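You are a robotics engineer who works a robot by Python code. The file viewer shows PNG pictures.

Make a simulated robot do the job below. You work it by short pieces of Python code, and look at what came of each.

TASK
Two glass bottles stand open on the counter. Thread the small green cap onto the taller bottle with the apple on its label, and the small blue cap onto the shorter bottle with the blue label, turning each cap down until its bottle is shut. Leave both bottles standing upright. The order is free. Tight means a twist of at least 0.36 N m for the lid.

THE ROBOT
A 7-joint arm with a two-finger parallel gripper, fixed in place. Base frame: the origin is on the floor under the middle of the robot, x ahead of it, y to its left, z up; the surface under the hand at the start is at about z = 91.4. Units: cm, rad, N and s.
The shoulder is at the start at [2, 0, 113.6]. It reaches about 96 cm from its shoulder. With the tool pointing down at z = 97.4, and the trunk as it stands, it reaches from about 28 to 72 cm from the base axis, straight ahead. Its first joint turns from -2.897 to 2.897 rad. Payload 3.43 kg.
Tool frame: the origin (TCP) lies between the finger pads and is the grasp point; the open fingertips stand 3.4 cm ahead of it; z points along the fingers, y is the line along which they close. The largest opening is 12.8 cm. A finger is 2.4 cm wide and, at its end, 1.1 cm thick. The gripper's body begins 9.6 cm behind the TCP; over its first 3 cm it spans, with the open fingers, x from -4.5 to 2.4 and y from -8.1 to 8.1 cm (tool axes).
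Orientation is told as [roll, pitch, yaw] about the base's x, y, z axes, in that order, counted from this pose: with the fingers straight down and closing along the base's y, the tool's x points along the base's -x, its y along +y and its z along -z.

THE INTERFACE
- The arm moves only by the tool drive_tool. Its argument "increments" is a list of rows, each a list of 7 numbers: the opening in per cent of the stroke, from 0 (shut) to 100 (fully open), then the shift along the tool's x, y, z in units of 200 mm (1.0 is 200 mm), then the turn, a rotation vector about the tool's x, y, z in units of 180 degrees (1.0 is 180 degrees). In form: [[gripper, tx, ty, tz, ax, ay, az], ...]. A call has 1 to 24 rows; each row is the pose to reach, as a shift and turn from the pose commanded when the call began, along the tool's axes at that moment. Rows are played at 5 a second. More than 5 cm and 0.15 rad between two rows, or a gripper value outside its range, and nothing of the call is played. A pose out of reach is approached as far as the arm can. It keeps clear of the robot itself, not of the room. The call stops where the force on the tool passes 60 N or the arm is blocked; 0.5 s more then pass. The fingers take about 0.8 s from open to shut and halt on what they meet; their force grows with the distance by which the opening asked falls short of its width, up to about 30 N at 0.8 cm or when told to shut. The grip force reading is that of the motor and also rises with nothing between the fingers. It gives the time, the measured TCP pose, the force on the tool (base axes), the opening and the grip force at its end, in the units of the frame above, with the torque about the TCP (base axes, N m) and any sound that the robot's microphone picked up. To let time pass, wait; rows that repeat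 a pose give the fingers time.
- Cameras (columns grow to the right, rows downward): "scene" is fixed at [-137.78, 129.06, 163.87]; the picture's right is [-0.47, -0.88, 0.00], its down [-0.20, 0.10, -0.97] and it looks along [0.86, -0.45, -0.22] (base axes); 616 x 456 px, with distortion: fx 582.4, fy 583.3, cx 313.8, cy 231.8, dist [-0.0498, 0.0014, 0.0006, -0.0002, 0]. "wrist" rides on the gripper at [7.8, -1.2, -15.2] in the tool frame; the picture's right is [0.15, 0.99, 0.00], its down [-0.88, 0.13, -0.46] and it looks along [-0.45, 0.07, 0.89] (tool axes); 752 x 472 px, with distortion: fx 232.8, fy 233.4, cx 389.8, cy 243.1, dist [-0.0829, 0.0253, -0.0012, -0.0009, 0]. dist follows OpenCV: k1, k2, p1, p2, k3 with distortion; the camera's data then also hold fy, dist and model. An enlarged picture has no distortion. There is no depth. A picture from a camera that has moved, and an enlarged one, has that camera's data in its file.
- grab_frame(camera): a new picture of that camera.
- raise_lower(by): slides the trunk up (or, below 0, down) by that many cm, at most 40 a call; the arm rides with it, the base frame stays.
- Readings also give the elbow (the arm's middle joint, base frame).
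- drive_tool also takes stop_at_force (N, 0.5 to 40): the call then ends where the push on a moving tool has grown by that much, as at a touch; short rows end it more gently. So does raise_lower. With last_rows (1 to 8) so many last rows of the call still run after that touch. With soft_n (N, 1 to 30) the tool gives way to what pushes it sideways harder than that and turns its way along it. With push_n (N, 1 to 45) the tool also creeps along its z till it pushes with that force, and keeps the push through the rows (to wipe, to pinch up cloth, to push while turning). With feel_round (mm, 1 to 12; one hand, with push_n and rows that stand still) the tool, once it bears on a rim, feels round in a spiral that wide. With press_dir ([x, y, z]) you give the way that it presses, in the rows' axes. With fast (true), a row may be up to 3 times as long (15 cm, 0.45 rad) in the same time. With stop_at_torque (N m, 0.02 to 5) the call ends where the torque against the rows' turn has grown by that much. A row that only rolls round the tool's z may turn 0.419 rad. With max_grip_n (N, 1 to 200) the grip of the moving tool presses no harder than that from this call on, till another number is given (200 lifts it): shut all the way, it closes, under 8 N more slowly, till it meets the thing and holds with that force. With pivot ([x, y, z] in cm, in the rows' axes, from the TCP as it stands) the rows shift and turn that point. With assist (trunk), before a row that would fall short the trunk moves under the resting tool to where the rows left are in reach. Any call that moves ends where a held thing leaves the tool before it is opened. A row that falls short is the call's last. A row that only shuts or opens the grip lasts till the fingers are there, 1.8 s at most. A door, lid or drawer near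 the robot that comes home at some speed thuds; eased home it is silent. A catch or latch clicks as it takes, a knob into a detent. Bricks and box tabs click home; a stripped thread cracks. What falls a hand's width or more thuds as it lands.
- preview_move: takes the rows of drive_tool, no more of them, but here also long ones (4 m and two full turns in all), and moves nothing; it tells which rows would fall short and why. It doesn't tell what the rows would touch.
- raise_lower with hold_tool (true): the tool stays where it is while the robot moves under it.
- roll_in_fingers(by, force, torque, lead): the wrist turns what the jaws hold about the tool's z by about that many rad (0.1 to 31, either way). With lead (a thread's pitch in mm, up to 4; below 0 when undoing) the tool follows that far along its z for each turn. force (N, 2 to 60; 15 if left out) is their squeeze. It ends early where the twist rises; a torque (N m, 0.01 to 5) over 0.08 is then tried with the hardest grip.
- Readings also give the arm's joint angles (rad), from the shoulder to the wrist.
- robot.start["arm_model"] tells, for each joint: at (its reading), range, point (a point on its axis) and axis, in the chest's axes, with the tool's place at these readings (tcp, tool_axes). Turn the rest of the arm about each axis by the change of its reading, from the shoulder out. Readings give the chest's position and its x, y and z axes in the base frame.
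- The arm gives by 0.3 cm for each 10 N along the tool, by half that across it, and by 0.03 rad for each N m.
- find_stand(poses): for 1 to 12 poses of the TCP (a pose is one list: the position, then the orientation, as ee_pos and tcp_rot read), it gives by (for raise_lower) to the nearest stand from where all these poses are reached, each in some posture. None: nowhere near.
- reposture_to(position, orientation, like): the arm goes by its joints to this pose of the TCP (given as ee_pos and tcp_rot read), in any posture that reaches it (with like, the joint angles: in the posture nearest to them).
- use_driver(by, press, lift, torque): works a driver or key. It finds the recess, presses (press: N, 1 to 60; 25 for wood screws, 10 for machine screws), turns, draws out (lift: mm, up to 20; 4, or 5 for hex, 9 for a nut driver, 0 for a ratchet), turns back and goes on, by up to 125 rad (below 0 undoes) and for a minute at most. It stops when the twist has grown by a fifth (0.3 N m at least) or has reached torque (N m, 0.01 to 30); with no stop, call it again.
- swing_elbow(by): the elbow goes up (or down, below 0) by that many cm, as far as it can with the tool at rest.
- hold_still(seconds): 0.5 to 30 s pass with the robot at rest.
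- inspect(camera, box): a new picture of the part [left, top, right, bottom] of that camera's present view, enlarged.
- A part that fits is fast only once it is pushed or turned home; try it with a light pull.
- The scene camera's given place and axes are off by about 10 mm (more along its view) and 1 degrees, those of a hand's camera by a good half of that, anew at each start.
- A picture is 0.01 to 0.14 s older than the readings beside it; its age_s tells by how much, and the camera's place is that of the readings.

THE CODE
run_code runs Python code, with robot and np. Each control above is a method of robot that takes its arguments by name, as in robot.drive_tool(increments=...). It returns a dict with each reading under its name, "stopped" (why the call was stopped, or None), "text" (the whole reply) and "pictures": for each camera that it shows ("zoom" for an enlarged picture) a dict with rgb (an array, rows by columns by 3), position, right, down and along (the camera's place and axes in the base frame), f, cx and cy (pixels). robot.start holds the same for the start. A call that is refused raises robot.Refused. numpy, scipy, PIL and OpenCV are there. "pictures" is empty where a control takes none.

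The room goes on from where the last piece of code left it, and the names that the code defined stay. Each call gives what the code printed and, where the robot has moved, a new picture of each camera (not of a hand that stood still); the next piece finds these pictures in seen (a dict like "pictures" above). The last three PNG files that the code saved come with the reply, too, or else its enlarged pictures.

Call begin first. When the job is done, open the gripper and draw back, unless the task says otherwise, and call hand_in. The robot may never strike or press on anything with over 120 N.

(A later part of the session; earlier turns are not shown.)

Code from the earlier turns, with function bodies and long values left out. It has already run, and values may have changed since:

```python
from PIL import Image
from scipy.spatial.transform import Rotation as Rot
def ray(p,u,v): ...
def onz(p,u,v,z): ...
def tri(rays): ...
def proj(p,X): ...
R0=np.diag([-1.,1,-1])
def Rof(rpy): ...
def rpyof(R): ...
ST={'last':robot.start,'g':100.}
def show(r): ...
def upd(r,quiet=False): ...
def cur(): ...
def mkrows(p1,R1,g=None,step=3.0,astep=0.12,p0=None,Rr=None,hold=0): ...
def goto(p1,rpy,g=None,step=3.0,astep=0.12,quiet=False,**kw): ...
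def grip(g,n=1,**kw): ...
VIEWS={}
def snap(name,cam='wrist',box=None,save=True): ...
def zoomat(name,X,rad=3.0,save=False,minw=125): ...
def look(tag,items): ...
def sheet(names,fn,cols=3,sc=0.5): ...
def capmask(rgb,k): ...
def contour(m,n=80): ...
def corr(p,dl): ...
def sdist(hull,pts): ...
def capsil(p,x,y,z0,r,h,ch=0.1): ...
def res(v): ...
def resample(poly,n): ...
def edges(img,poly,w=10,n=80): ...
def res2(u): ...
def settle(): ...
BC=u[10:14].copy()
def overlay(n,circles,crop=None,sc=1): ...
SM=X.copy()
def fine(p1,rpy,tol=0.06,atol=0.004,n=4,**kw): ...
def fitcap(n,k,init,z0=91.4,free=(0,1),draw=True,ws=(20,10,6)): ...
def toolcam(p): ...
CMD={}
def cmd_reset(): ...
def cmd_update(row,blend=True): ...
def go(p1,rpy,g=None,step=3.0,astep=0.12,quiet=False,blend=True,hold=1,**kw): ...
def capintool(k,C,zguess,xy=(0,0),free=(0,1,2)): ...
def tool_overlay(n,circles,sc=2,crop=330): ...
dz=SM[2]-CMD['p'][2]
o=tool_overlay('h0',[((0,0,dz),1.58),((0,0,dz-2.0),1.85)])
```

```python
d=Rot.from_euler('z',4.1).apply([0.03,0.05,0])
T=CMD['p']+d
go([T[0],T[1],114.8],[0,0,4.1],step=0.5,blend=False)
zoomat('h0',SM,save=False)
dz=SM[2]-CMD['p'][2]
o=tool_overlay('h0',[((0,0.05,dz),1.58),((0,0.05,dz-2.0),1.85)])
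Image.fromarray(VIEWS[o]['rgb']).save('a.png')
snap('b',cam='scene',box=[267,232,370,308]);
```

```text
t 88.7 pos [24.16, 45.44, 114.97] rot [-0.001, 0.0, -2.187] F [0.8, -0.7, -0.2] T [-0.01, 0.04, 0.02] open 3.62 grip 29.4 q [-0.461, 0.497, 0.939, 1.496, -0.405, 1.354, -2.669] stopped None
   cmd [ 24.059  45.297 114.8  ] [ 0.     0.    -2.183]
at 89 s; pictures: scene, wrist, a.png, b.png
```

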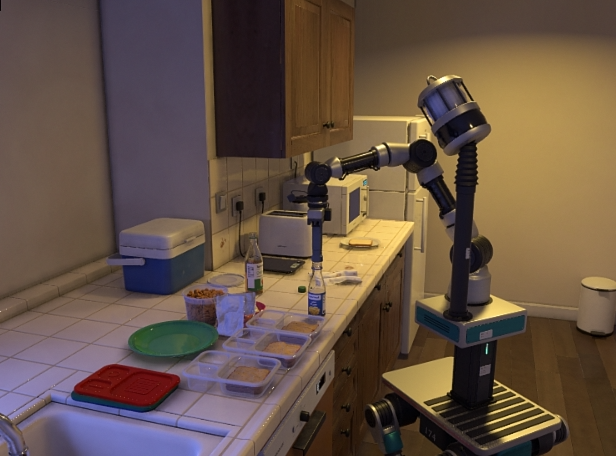

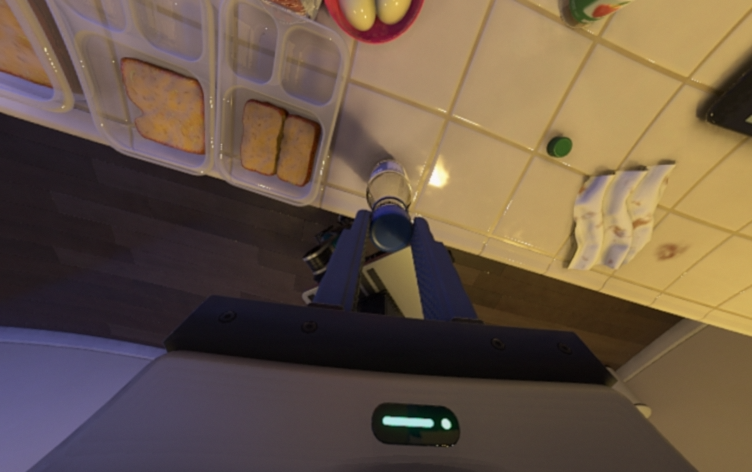

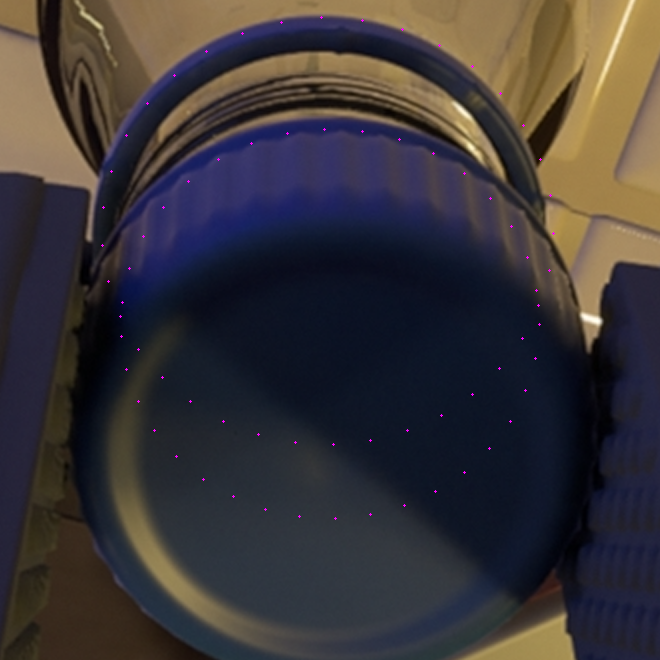

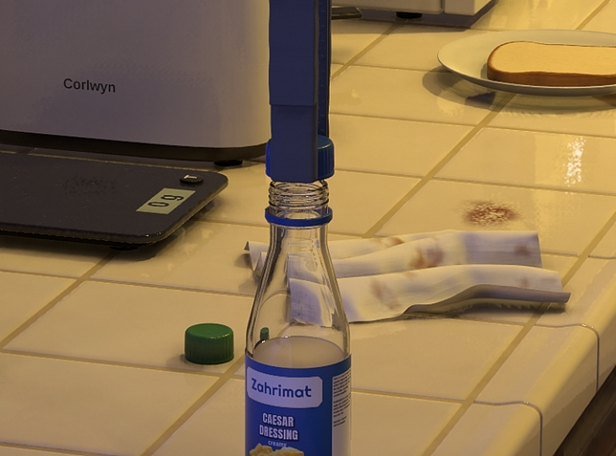

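```python
T=CMD['p']+Rot.from_euler('z',4.1).apply([-0.02,-0.06,0])
go([T[0],T[1],114.6],[0,0,4.1],step=0.5,blend=False)
keepR=CMD['R'].copy()
r=go([T[0],T[1],112.6],[0,0,4.1],step=0.1,blend=False,stop_at_force=3)
def necklook(M,ringr=1.85,box=[267,232,370,308],yo=0.05):
    p,R=cur()
    zoomat('h0',p+[0,0,-3.8],save=False)
    dz=M[2]-p[2]
    o=tool_overlay('h0',[((0,yo,dz-2.0),ringr)])
    Image.fromarray(VIEWS[o]['rgb']).save('a.png')
    snap('b',cam='scene',box=box)
necklook(SM)
```

```text
t 89.2 pos [24.05, 45.36, 114.66] rot [-0.001, 0.0, -2.187] F [-0.3, 0.4, -0.6] T [0.0, -0.02, 0.01] open 3.62 grip 30.0 q [-0.463, 0.499, 0.937, 1.499, -0.405, 1.349, -2.667] stopped None
   cmd [ 24.021  45.348 114.6  ] [ 0.     0.    -2.183]
time: 92.9
ee_pos: [24.02, 45.25, 113.17]
tcp_rot: [-0.003, 0.0, -2.187]
ft_force: [-1.1, -0.2, 0.6]
torque: [0.03, -0.01, 0.02]
opening: 3.62
grip_force: 29.9
joint angles: [-0.459, 0.506, 0.932, 1.536, -0.414, 1.309, -2.658]
elbow: [18.07, 11.23, 143.79]
joints allow a turn about the tool's z of: [6.109, -0.873]
trunk travel left (down, up): [-20.0, 12.4]
chest position: [0.06, -0.03, 113.55]
chest axes: [[1.0, 0.0, 0.0], [0.0, 1.0, 0.0], [0.0, 0.0, 1.0]]
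stopped in row 16: the force on the tool changed by as much as was asked; the commanded pose now lies on the row's line, as far along as the tool got
t 92.9 pos [24.02, 45.25, 113.17] rot [-0.003, 0.0, -2.187] F [-1.1, -0.2, 0.6] T [0.03, -0.01, 0.02] open 3.62 grip 29.9 q [-0.459, 0.506, 0.932, 1.536, -0.414, 1.309, -2.658] stopped stopped in row 16: the force on the tool changed by as much as was asked; the commanded pose now lies on the row's line, as far along as the tool got
   cmd [ 24.02  45.25 113.17] [-0.003  0.    -2.187]
at 93 s; pictures: scene, wrist, a.png, b.png
```

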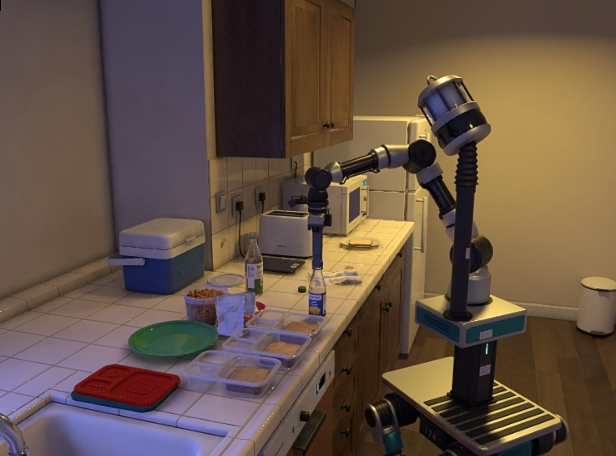

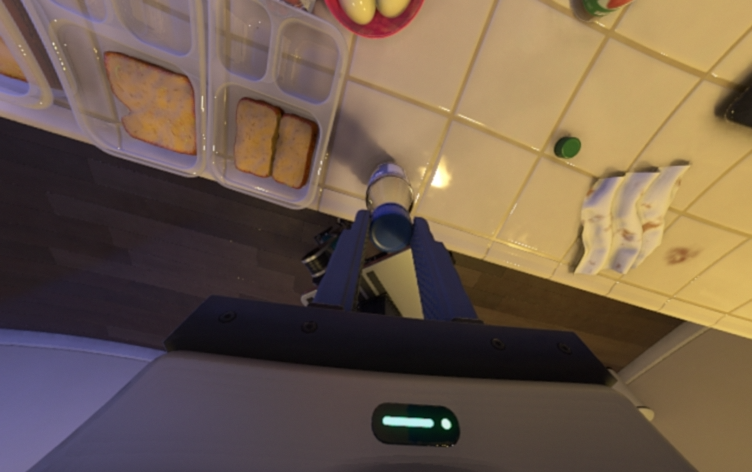

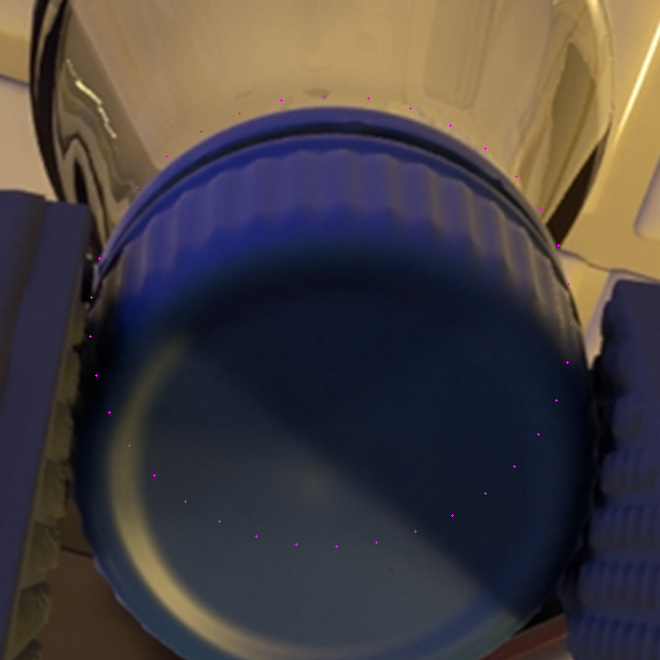

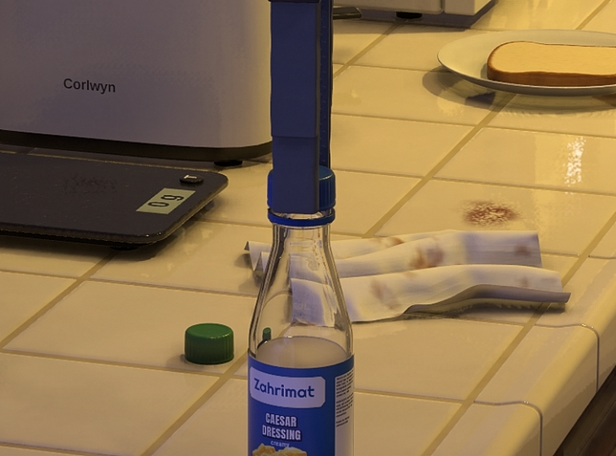

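```python
def turn(a,push,tq,da=0.12,**kw):
    n=int(np.ceil(abs(a)/da));assert n<=24
    rows=[[ST['g'],0,0,0,0,0,a*k/n/np.pi] for k in range(1,n+1)]
    if push: kw['push_n']=push
    if tq: kw['stop_at_torque']=tq
    r=upd(robot.drive_tool(increments=rows,**kw),quiet=True);print(r['text']);cmd_reset();return r
r=turn(1.5,10,0.25)
necklook(SM,box=[265,245,368,322])
```

```text
time: 96.1
ee_pos: [24.02, 45.46, 113.12]
tcp_rot: [-0.003, 0.0, 2.605]
ft_force: [-0.3, -1.4, 10.1]
torque: [-0.04, 0.06, 0.03]
opening: 3.62
grip_force: 30.1
joint angles: [-0.656, 0.422, 0.627, 1.536, -0.255, 1.264, -1.288]
elbow: [14.36, 12.12, 145.35]
joints allow a turn about the tool's z of: [4.538, -2.269]
trunk travel left (down, up): [-20.0, 12.4]
chest position: [0.04, -0.07, 113.56]
chest axes: [[1.0, 0.0, 0.0003], [0.0, 1.0, 0.0005], [-0.0003, -0.0005, 1.0]]
at 96 s; pictures: scene, wrist, a.png, b.png
```

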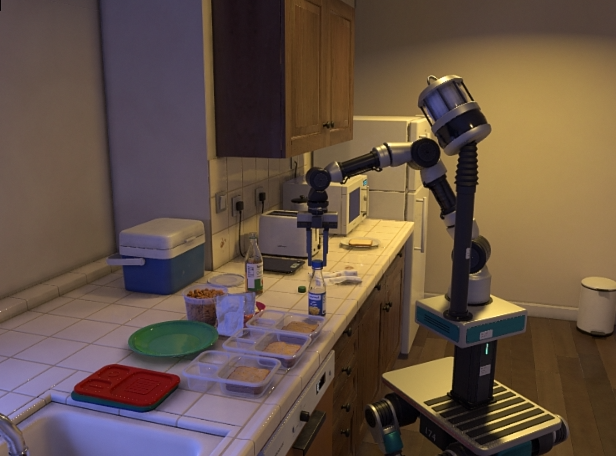

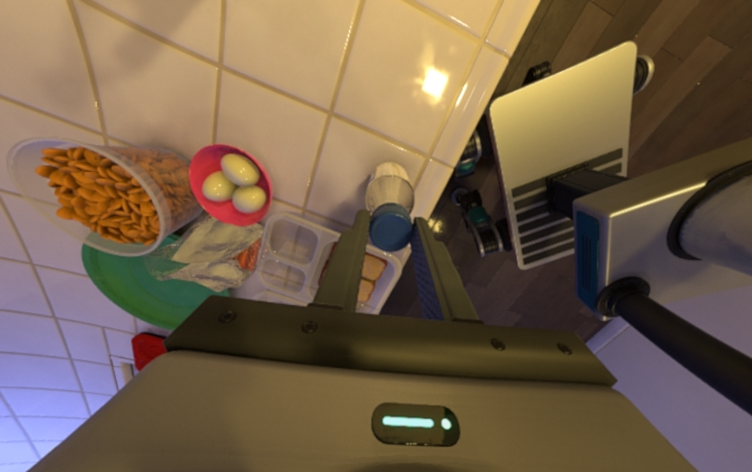

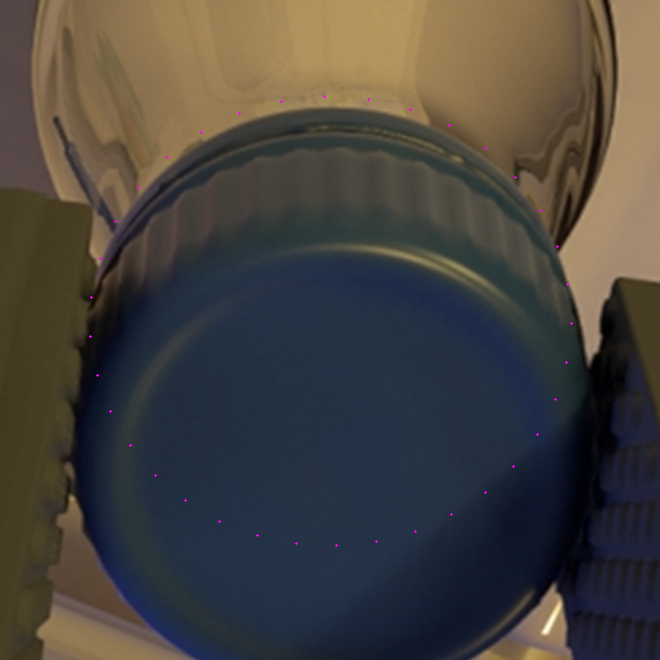

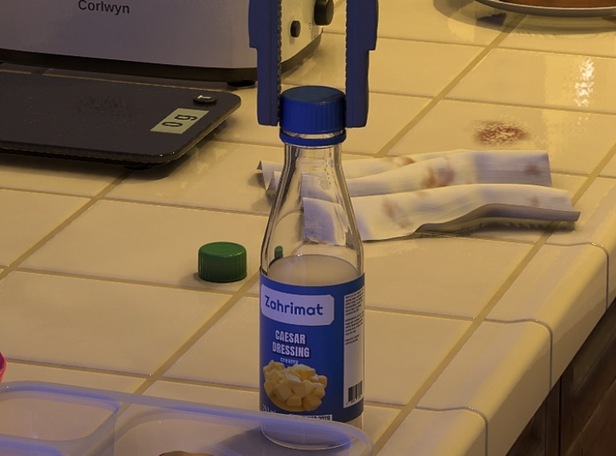

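```python
r=turn(1.8,20,0.25)
necklook(SM,box=[265,245,368,322])
```

```text
time: 99.8
ee_pos: [23.94, 45.41, 112.93]
tcp_rot: [0.001, -0.004, 0.808]
ft_force: [0.3, 0.6, 19.1]
torque: [0.08, 0.09, 0.03]
opening: 3.62
grip_force: 30.0
joint angles: [-0.89, 0.377, 0.302, 1.539, -0.113, 1.239, 0.401]
elbow: [11.71, 13.36, 145.78]
joints allow a turn about the tool's z of: [2.793, -4.189]
trunk travel left (down, up): [-20.0, 12.4]
chest position: [-0.21, -0.16, 113.66]
chest axes: [[1.0, 0.0, 0.0004], [0.0, 1.0, 0.001], [-0.0004, -0.001, 1.0]]
at 100 s; pictures: scene, wrist, a.png, b.png
```

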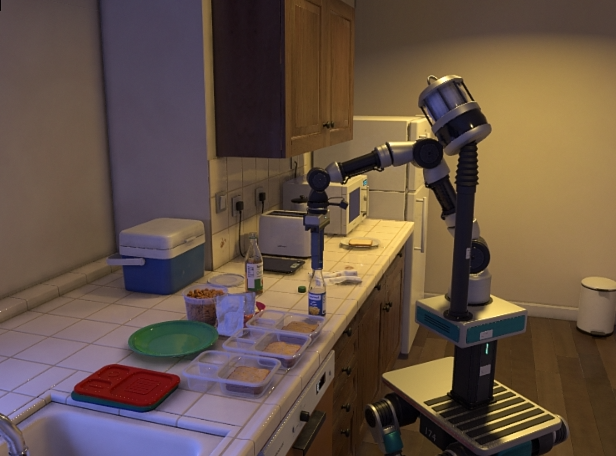

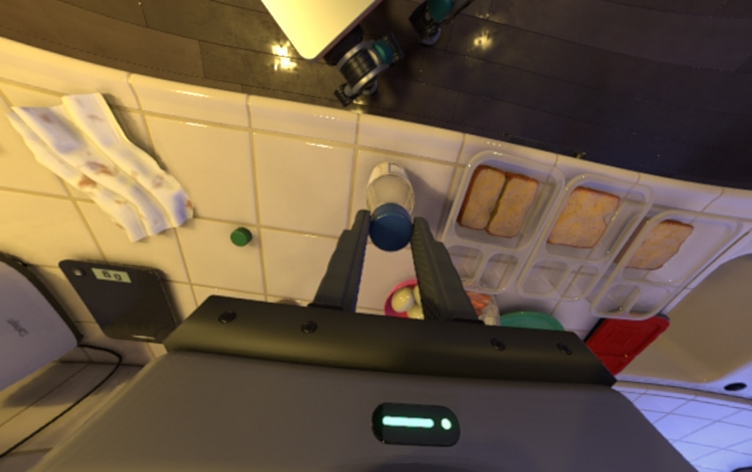

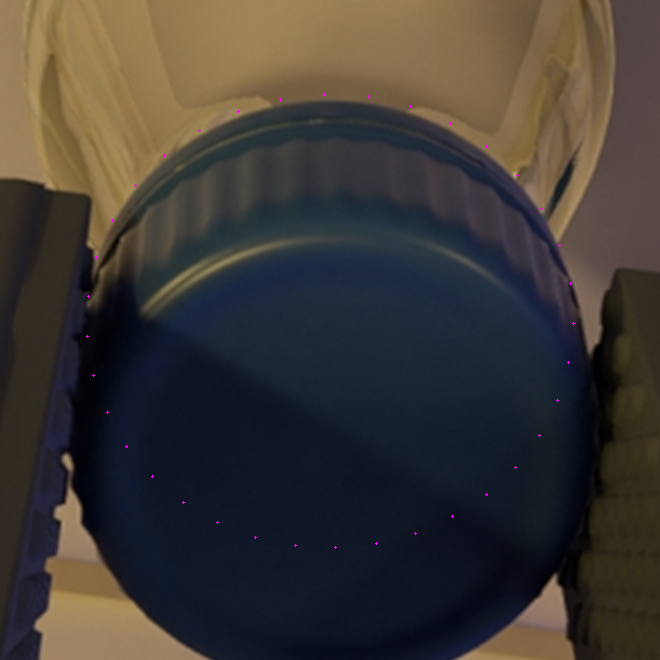

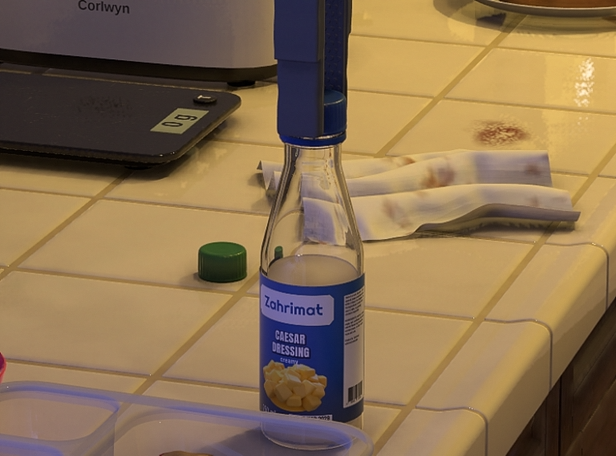

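```python
r=turn(2.3,30,0.3,da=0.1)
necklook(SM,box=[265,245,368,322])
```

```text
time: 106.9
ee_pos: [24.1, 45.34, 112.79]
tcp_rot: [0.004, 0.003, -1.488]
ft_force: [-0.9, -1.9, 32.0]
torque: [-0.13, 0.12, 0.33]
opening: 3.62
grip_force: 30.2
joint angles: [-1.18, 0.368, -0.08, 1.538, 0.03, 1.234, 2.583]
elbow: [8.64, 15.0, 146.01]
joints allow a turn about the tool's z of: [0.524, -6.283]
trunk travel left (down, up): [-20.0, 12.4]
chest position: [-0.05, -0.2, 113.74]
chest axes: [[1.0, 0.0, 0.0009], [0.0, 1.0, 0.0017], [-0.0009, -0.0017, 1.0]]
at 107 s; pictures: scene, wrist, a.png, b.png
```

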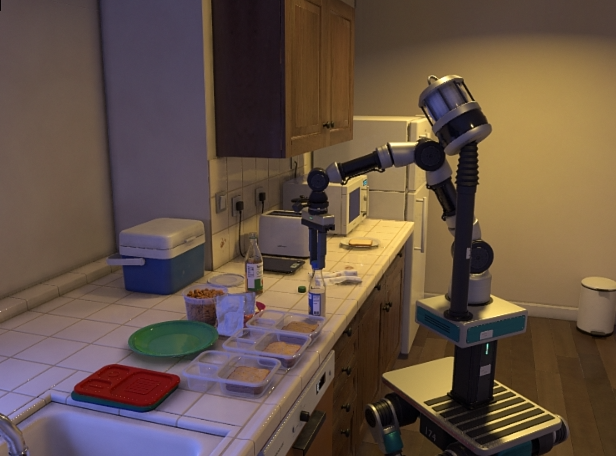

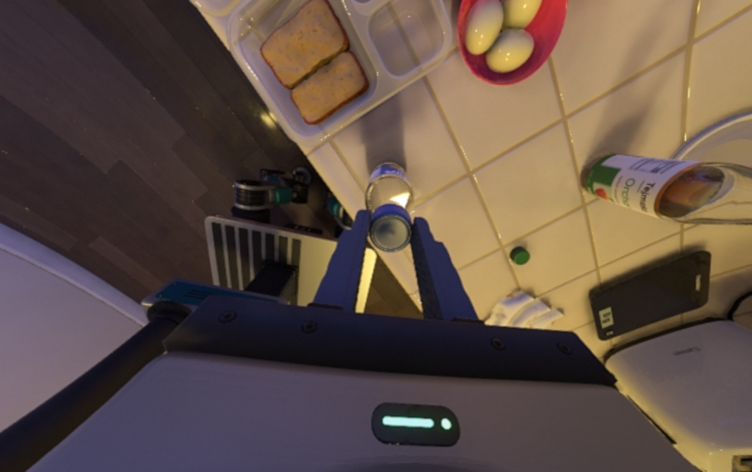

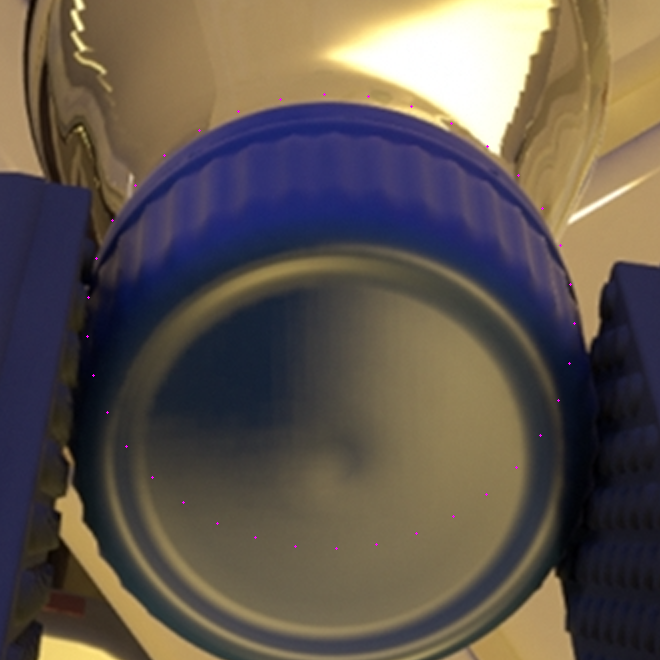

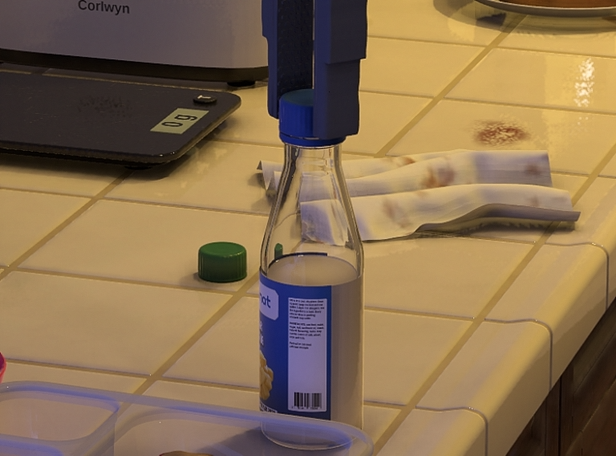

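```python
r=upd(robot.drive_tool(increments=[[0,0,0,0,0,0,0]]*8,push_n=45));
r=turn(0.3,45,0.3,da=0.02)
r=upd(robot.hold_still(seconds=1.0))
necklook(SM,box=[265,245,368,322])
```

```text
t 108.8 pos [24.05, 45.38, 112.31] rot [0.008, 0.014, -1.496] F [-1.3, -1.0, 42.0] T [-0.02, 0.1, 0.1] open 3.66 grip 29.9 q [-1.182, 0.367, -0.082, 1.553, 0.03, 1.21, 2.59] stopped None
time: 113.5
ee_pos: [24.04, 45.41, 110.5]
tcp_rot: [0.001, 0.018, -1.793]
ft_force: [0.0, -0.5, 39.2]
torque: [-0.01, 0.03, 0.35]
opening: 3.66
grip_force: 29.8
joint angles: [-1.218, 0.382, -0.131, 1.592, 0.056, 1.157, 2.866]
elbow: [8.27, 15.39, 145.84]
joints allow a turn about the tool's z of: [0.175, -6.283]
trunk travel left (down, up): [-20.0, 12.4]
chest position: [-0.06, -0.23, 113.74]
chest axes: [[1.0, 0.0, 0.0011], [0.0, 1.0, 0.002], [-0.0011, -0.002, 1.0]]
t 114.5 pos [24.04, 45.41, 110.5] rot [0.002, 0.016, -1.796] F [0.3, -0.3, 40.5] T [-0.05, 0.02, 0.25] open 3.64 grip 30.7 q [-1.218, 0.382, -0.131, 1.592, 0.058, 1.157, 2.869] stopped None
at 114 s; pictures: scene, wrist, a.png, b.png
```

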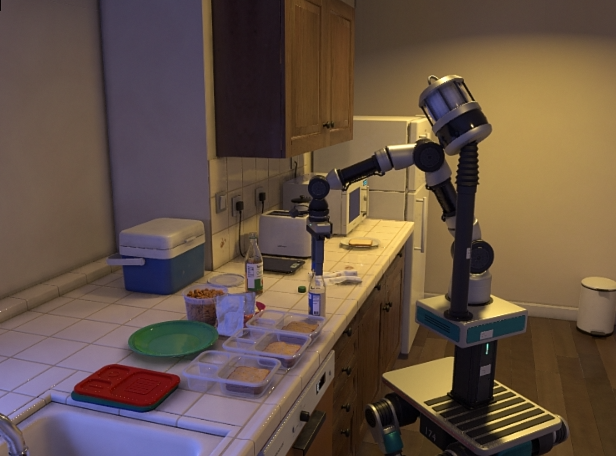

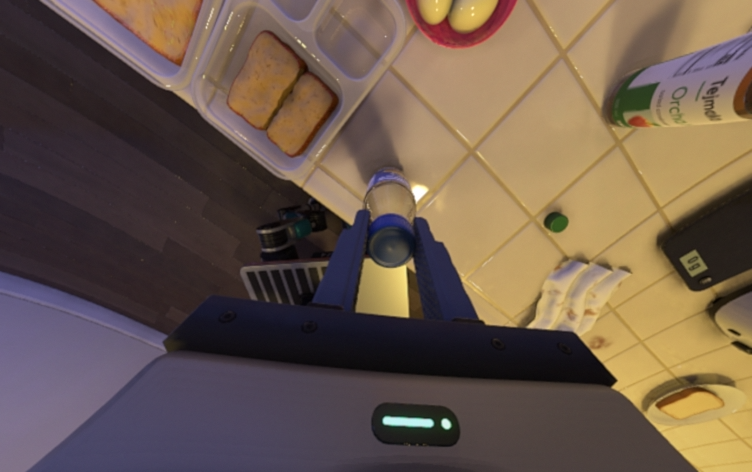

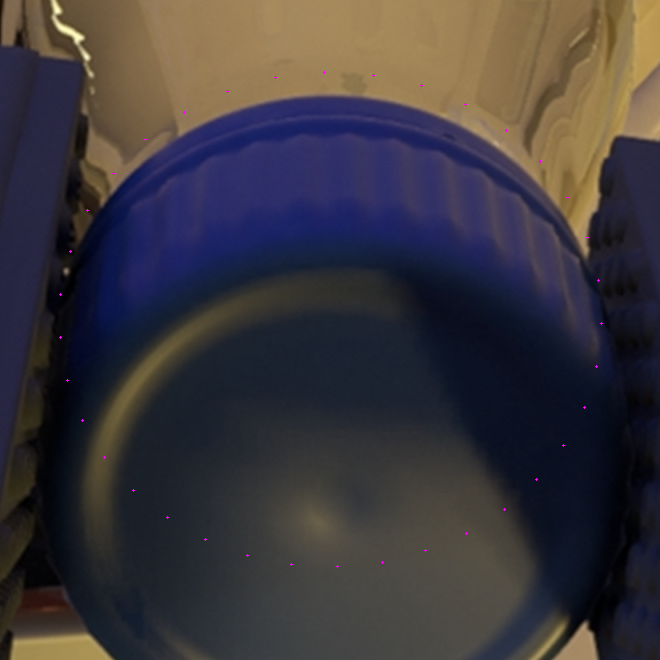

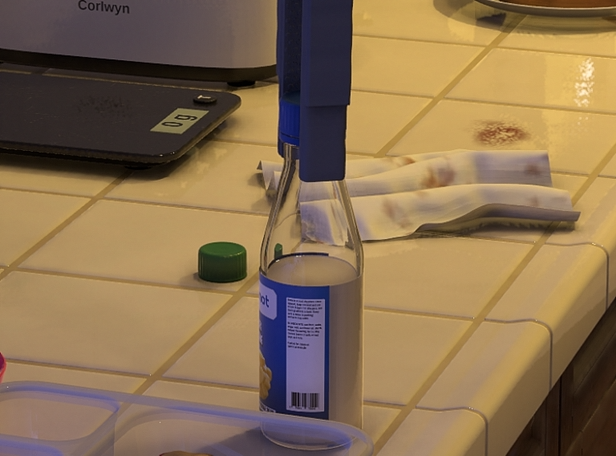

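```python
def rel(dx=0,dy=0,dz=0,ax=0,ay=0,az=0,n=1,hold=0,g=None,quiet=False,**kw):
    if g is not None: ST['g']=g
    rows=[[ST['g'],dx*k/n/20,dy*k/n/20,dz*k/n/20,ax*k/n/np.pi,ay*k/n/np.pi,az*k/n/np.pi] for k in range(1,n+1)]
    rows+=[rows[-1]]*hold
    r=upd(robot.drive_tool(increments=[[float(x) for x in a] for a in rows],**kw),quiet)
    if r['stopped'] or 'sound' in r['text'] or 'hear' in r['text']: print(r['text'])
    return r
rel(dz=-0.6,az=-0.01,n=3,hold=2)
rel(dz=-0.45,n=3,hold=2)
```

```text
t 115.5 pos [24.03, 45.42, 110.5] rot [0.002, 0.016, -1.795] F [1.2, 0.5, 26.6] T [0.14, 0.14, 0.07] open 3.64 grip 30.1 q [-1.22, 0.38, -0.133, 1.593, 0.054, 1.157, 2.871] stopped None
t 116.6 pos [24.08, 45.42, 110.5] rot [-0.001, 0.013, -1.791] F [-2.0, -0.5, 19.6] T [0.17, -0.05, -0.06] open 3.64 grip 30.3 q [-1.216, 0.38, -0.131, 1.592, 0.058, 1.161, 2.864] stopped None
at 117 s; pictures: scene, wrist
```

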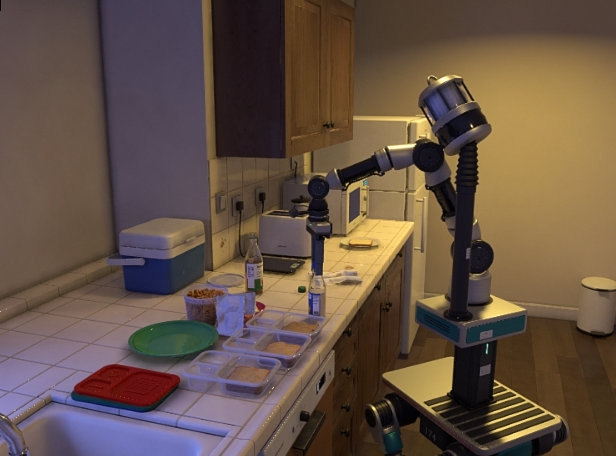

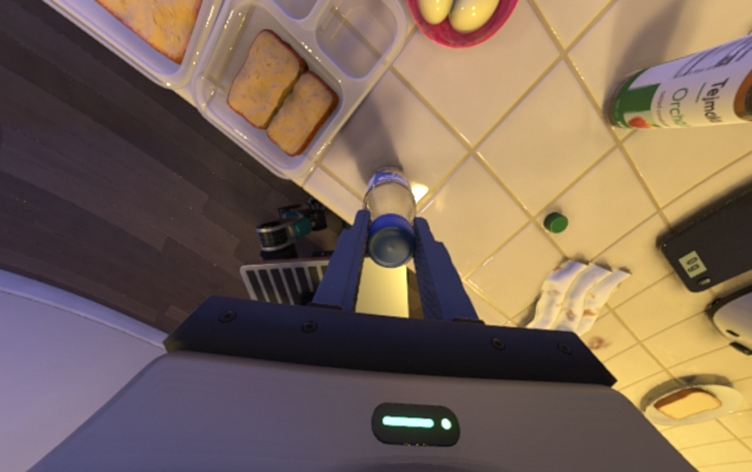

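```python
for i in range(6):
    F=ST['last']['ft_force'][2]
    if F<4: break
    rel(dz=-min(0.4,F*0.025),n=2,hold=2)
rel(g=34,n=2)
rel(g=50,n=2)
rel(dz=-7,n=5,hold=1);cmd_reset()
snap('b',cam='scene',box=[265,245,368,322]);
zoomat('a',SM,save=True);
```

```text
t 117.5 pos [24.05, 45.4, 110.5] rot [0.001, 0.013, -1.79] F [0.2, 1.3, 11.5] T [0.21, -0.13, -0.05] open 3.64 grip 29.8 q [-1.218, 0.377, -0.131, 1.595, 0.054, 1.159, 2.866] stopped None
t 118.4 pos [24.06, 45.37, 110.51] rot [0.001, 0.01, -1.788] F [1.2, 2.1, 2.2] T [0.27, -0.21, 0.02] open 3.64 grip 29.7 q [-1.218, 0.377, -0.131, 1.593, 0.052, 1.162, 2.864] stopped None
t 119.2 pos [24.03, 45.25, 110.29] rot [-0.001, -0.001, -1.789] F [0.1, 0.2, 0.2] T [0.01, 0.05, 0.01] open 4.36 grip 0.1 q [-1.218, 0.386, -0.131, 1.588, 0.054, 1.173, 2.864] stopped None
t 120.0 pos [24.03, 45.25, 110.31] rot [-0.003, -0.001, -1.789] F [0.2, 0.2, -0.2] T [-0.01, -0.01, -0.02] open 6.36 grip 0.0 q [-1.218, 0.386, -0.131, 1.587, 0.054, 1.175, 2.864] stopped None
t 121.5 pos [24.17, 45.23, 117.02] rot [-0.001, -0.001, -1.789] F [0.2, 0.6, -0.2] T [-0.01, -0.01, 0.01] open 6.36 grip 0.0 q [-1.216, 0.346, -0.131, 1.449, 0.045, 1.351, 2.871] stopped None
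at 122 s; pictures: scene, wrist, b.png, a.png
```

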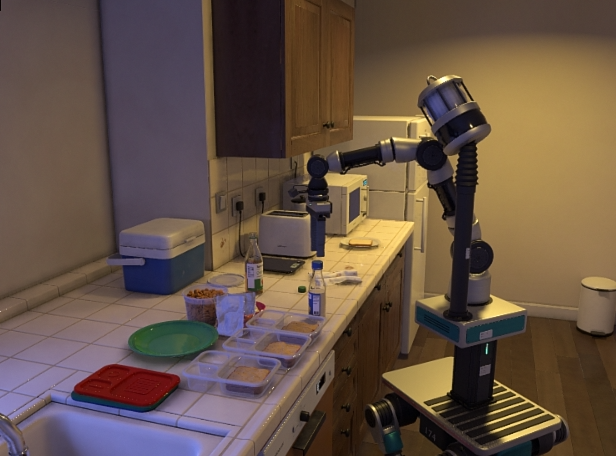

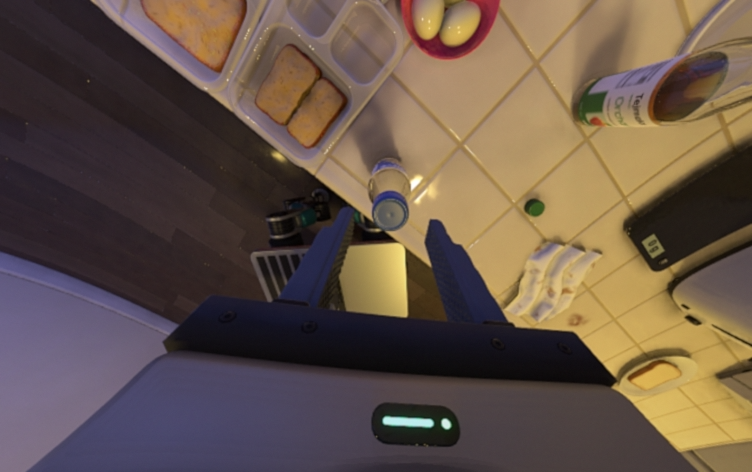

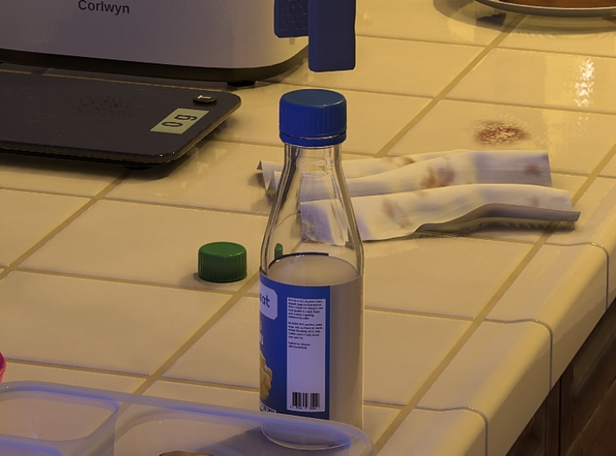

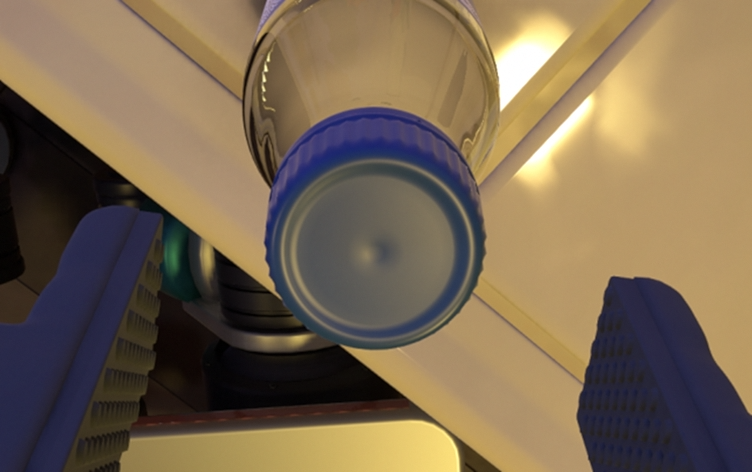

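```python
go([24.05,45.35,117],[0,0,1.0],quiet=True)
go([24.05,45.35,116.0],[0,0,1.0],g=50)
u=capintool('B',BC,109.25-116)
go(CMD['p']+Rot.from_euler('z',1.0).apply([u[0],u[1]-0.04,0])+[0,0,-0.7],[0,0,1.0],blend=False)
u=capintool('B',BC,109.25-115.3)
```

```text
t 128.0 pos [23.97, 45.38, 116.08] rot [0.0, 0.002, 0.999] F [0.3, 0.0, -0.1] T [-0.02, 0.0, 0.01] open 6.36 grip 0.0 q [-0.885, 0.36, 0.316, 1.473, -0.115, 1.328, 0.211] stopped None
   cmd [ 24.023  45.36  116.027] [0.    0.001 1.   ]
   cap in tool [-0.113 -0.025 -6.307  1.803  1.867] 0.99
t 128.7 pos [24.01, 45.15, 115.38] rot [0.0, 0.002, 0.999] F [0.4, 0.1, -0.6] T [0.01, 0.0, 0.02] open 6.36 grip 0.0 q [-0.883, 0.363, 0.314, 1.489, -0.115, 1.311, 0.209] stopped None
   cmd [ 24.017  45.23  115.327] [0. 0. 1.]
   cap in tool [-0.137  0.071 -5.658  1.803  1.867] 0.97
at 129 s; pictures: scene, wrist, fit.png
```

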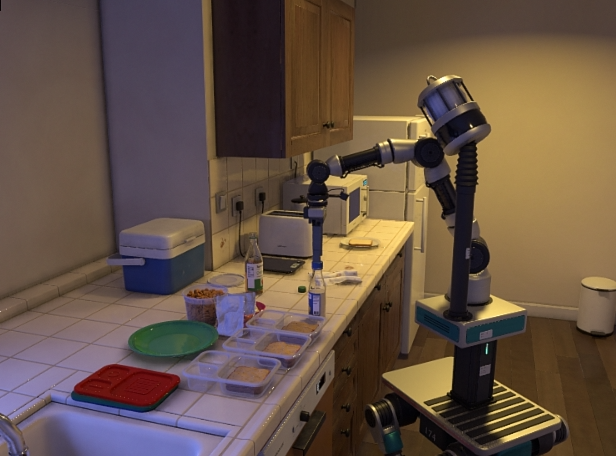

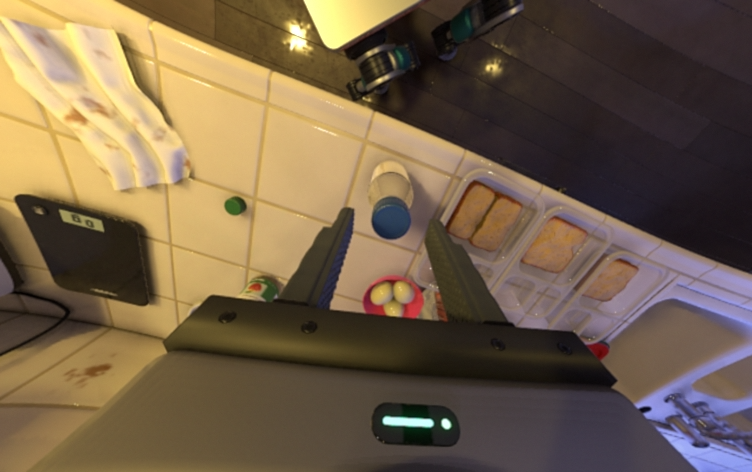

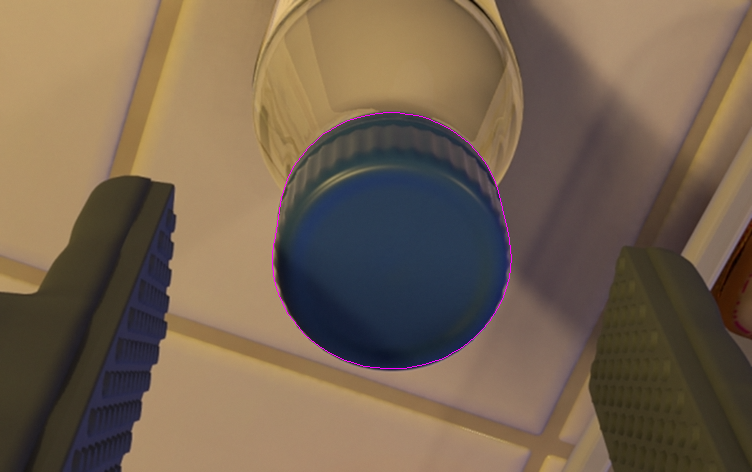

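```python
BC2=np.array([0,0,1.81,2.3])
u=capintool('B',BC2,108.8-115.3)
go(CMD['p']+Rot.from_euler('z',1.0).apply([u[0],u[1]-0.04,0]),[0,0,1.0],blend=False)
u=capintool('B',BC2,108.8-115.3)
rel(g=18.5,n=3)
r=rel(dz=1.2,n=12,stop_at_force=3)
zoomat('a',SM,save=True);
snap('b',cam='scene',box=[265,245,368,322]);
```

```text
cap in tool [ 0.099  0.111 -6.555  1.81   2.3  ] 0.5
t 129.3 pos [24.03, 45.36, 115.3] rot [0.0, 0.002, 0.999] F [0.1, -0.2, -0.9] T [-0.02, 0.01, -0.01] open 6.36 grip 0.0 q [-0.885, 0.365, 0.314, 1.484, -0.117, 1.312, 0.213] stopped None
   cmd [ 24.011  45.351 115.327] [0. 0. 1.]
   cap in tool [ 0.013  0.016 -6.552  1.81   2.3  ] 0.5
t 130.2 pos [24.03, 45.37, 115.29] rot [0.0, 0.002, 0.999] F [-0.8, 0.6, -0.1] T [0.0, 0.01, 0.0] open 2.34 grip 0.0 q [-0.885, 0.367, 0.314, 1.484, -0.117, 1.312, 0.213] stopped None
t 133.2 pos [23.96, 45.43, 114.45] rot [0.0, 0.002, 0.999] F [-0.5, -0.2, -0.2] T [-0.02, 0.03, 0.01] open 2.37 grip 0.2 q [-0.885, 0.37, 0.314, 1.503, -0.119, 1.288, 0.215] stopped stopped in row 12: the force on the tool changed by as much as was asked; the commanded pose now lies on the row's line, as far along as the tool got
time: 133.2
ee_pos: [23.96, 45.43, 114.45]
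tcp_rot: [0.0, 0.002, 0.999]
ft_force: [-0.5, -0.2, -0.2]
torque: [-0.02, 0.03, 0.01]
opening: 2.37
grip_force: 0.2
joint angles: [-0.885, 0.37, 0.314, 1.503, -0.119, 1.288, 0.215]
elbow: [11.34, 13.59, 146.02]
joints allow a turn about the tool's z of: [2.967, -3.84]
trunk travel left (down, up): [-20.0, 12.4]
chest position: [0.0, 0.02, 113.64]
chest axes: [[1.0, 0.0, 0.0001], [0.0, 1.0, 0.0], [-0.0001, 0.0, 1.0]]
stopped in row 12: the force on the tool changed by as much as was asked; the commanded pose now lies on the row's line, as far along as the tool got
at 133 s; pictures: scene, wrist, fit.png, a.png, b.png
```

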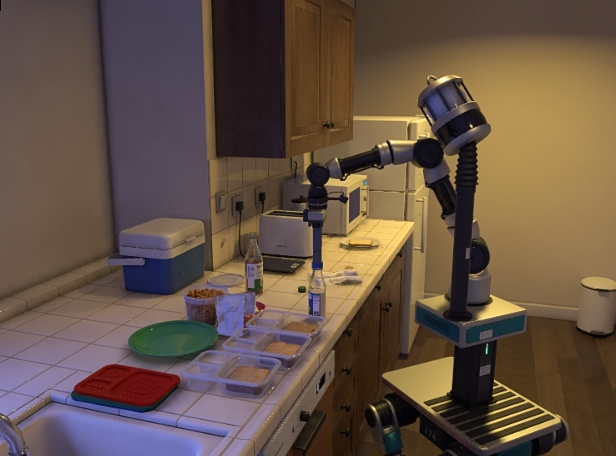

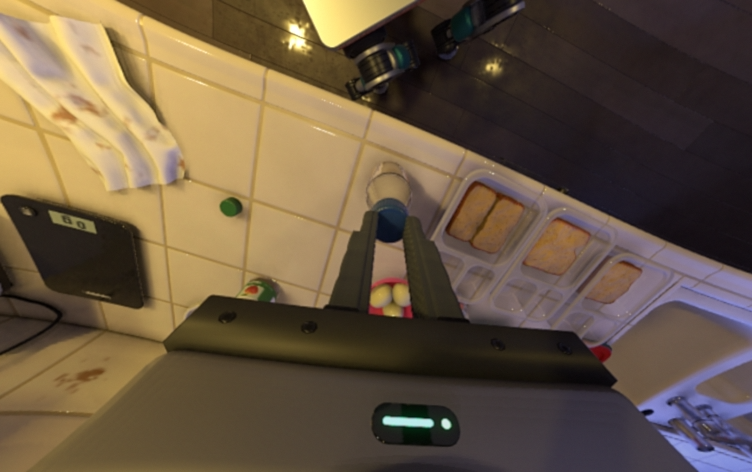

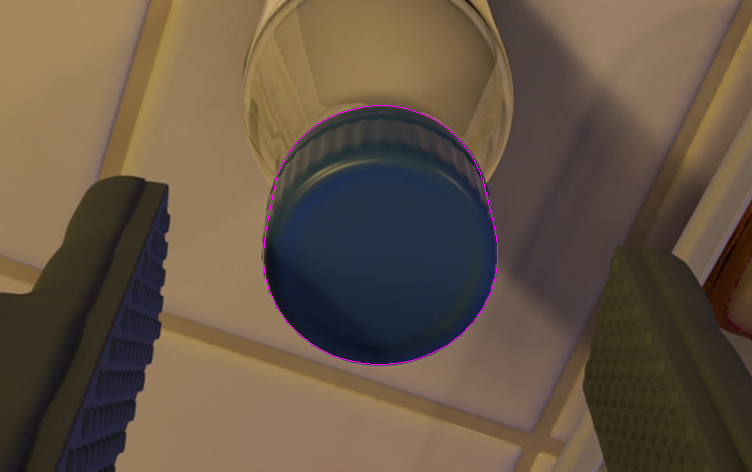

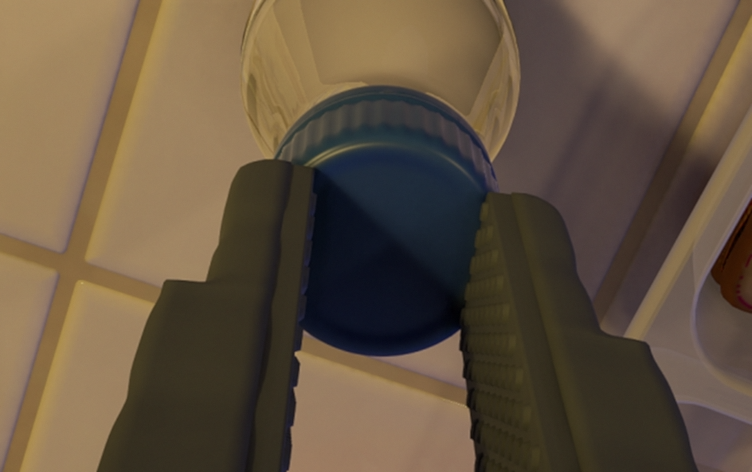

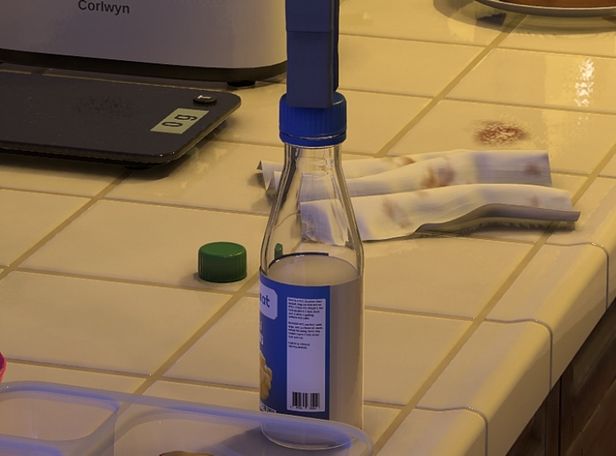

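```python
rel(dz=-0.15,dy=-0.08,n=1,hold=1)
for P in (15,30,45):
    r=rel(n=8,push_n=P)
    if abs(r['opening']-2.37)>0.25 or np.hypot(*r['ft_force'][:2])>4.5 or r['stopped']: print('check');break
zoomat('a',SM,save=True);
snap('b',cam='scene',box=[265,245,368,322]);
```

```text
t 133.8 pos [24.11, 45.33, 114.55] rot [0.0, 0.002, 0.999] F [0.4, -0.4, -0.5] T [0.0, -0.02, -0.02] open 2.35 grip 0.1 q [-0.883, 0.37, 0.314, 1.503, -0.119, 1.29, 0.213] stopped None
t 135.6 pos [24.04, 45.44, 114.46] rot [-0.001, -0.004, 0.998] F [-0.5, -0.8, 15.4] T [-0.08, 0.03, 0.03] open 2.35 grip 0.0 q [-0.883, 0.37, 0.314, 1.506, -0.119, 1.281, 0.213] stopped None
t 137.4 pos [24.03, 45.44, 114.44] rot [0.001, -0.007, 0.997] F [-0.3, -1.7, 30.6] T [-0.18, 0.1, -0.04] open 2.35 grip 0.1 q [-0.883, 0.37, 0.316, 1.508, -0.12, 1.278, 0.215] stopped None
t 139.4 pos [24.01, 45.41, 114.43] rot [-0.003, -0.011, 1.0] F [0.5, -1.3, 45.0] T [-0.24, 0.11, -0.01] open 2.35 grip 0.2 q [-0.883, 0.37, 0.316, 1.511, -0.122, 1.272, 0.215] stopped None
at 139 s; pictures: scene, wrist, a.png, b.png
```

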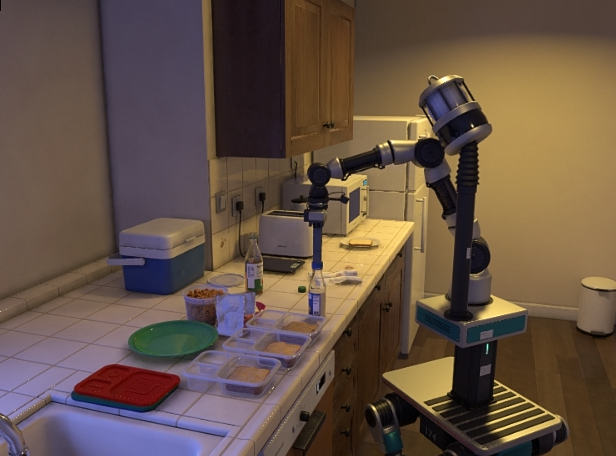

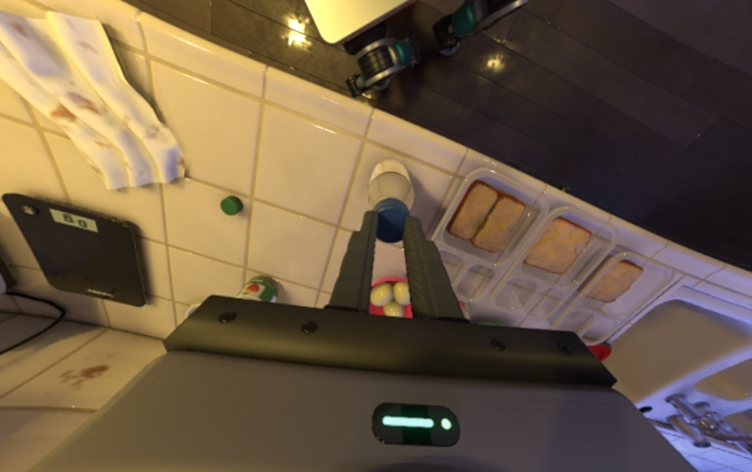

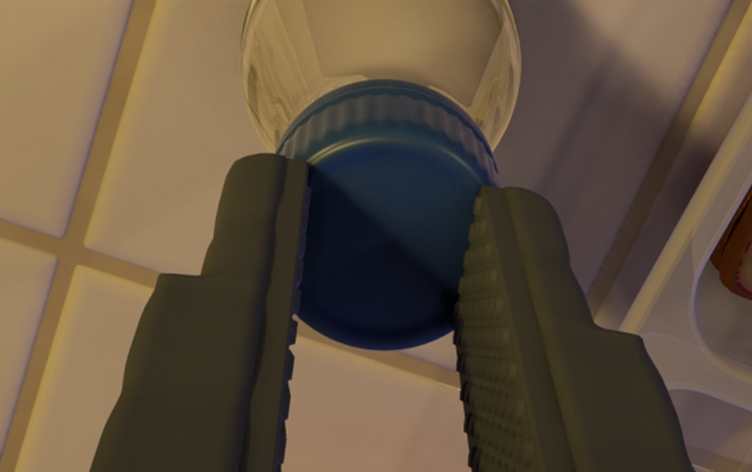

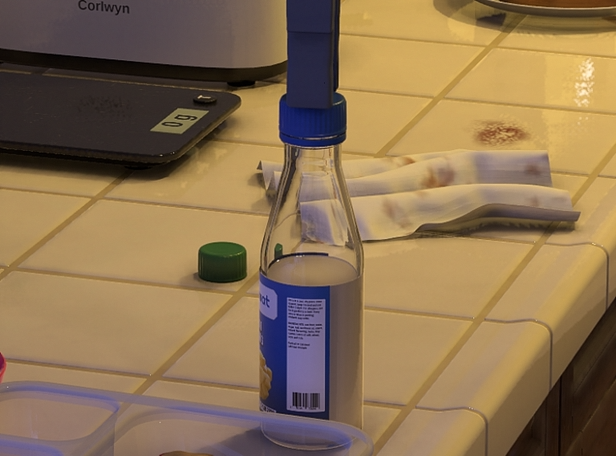

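```python
r=rel(az=0.3,n=8,push_n=45,stop_at_torque=0.5)
zoomat('a',SM,save=True);
snap('b',cam='scene',box=[265,245,368,322]);
```

```text
t 142.3 pos [23.85, 45.34, 114.44] rot [0.002, -0.015, 0.717] F [-0.5, 0.4, 45.1] T [-0.18, 0.16, 0.41] open 2.37 grip 0.0 q [-0.918, 0.365, 0.269, 1.513, -0.103, 1.267, 0.483] stopped None
at 142 s; pictures: scene, wrist, a.png, b.png
```

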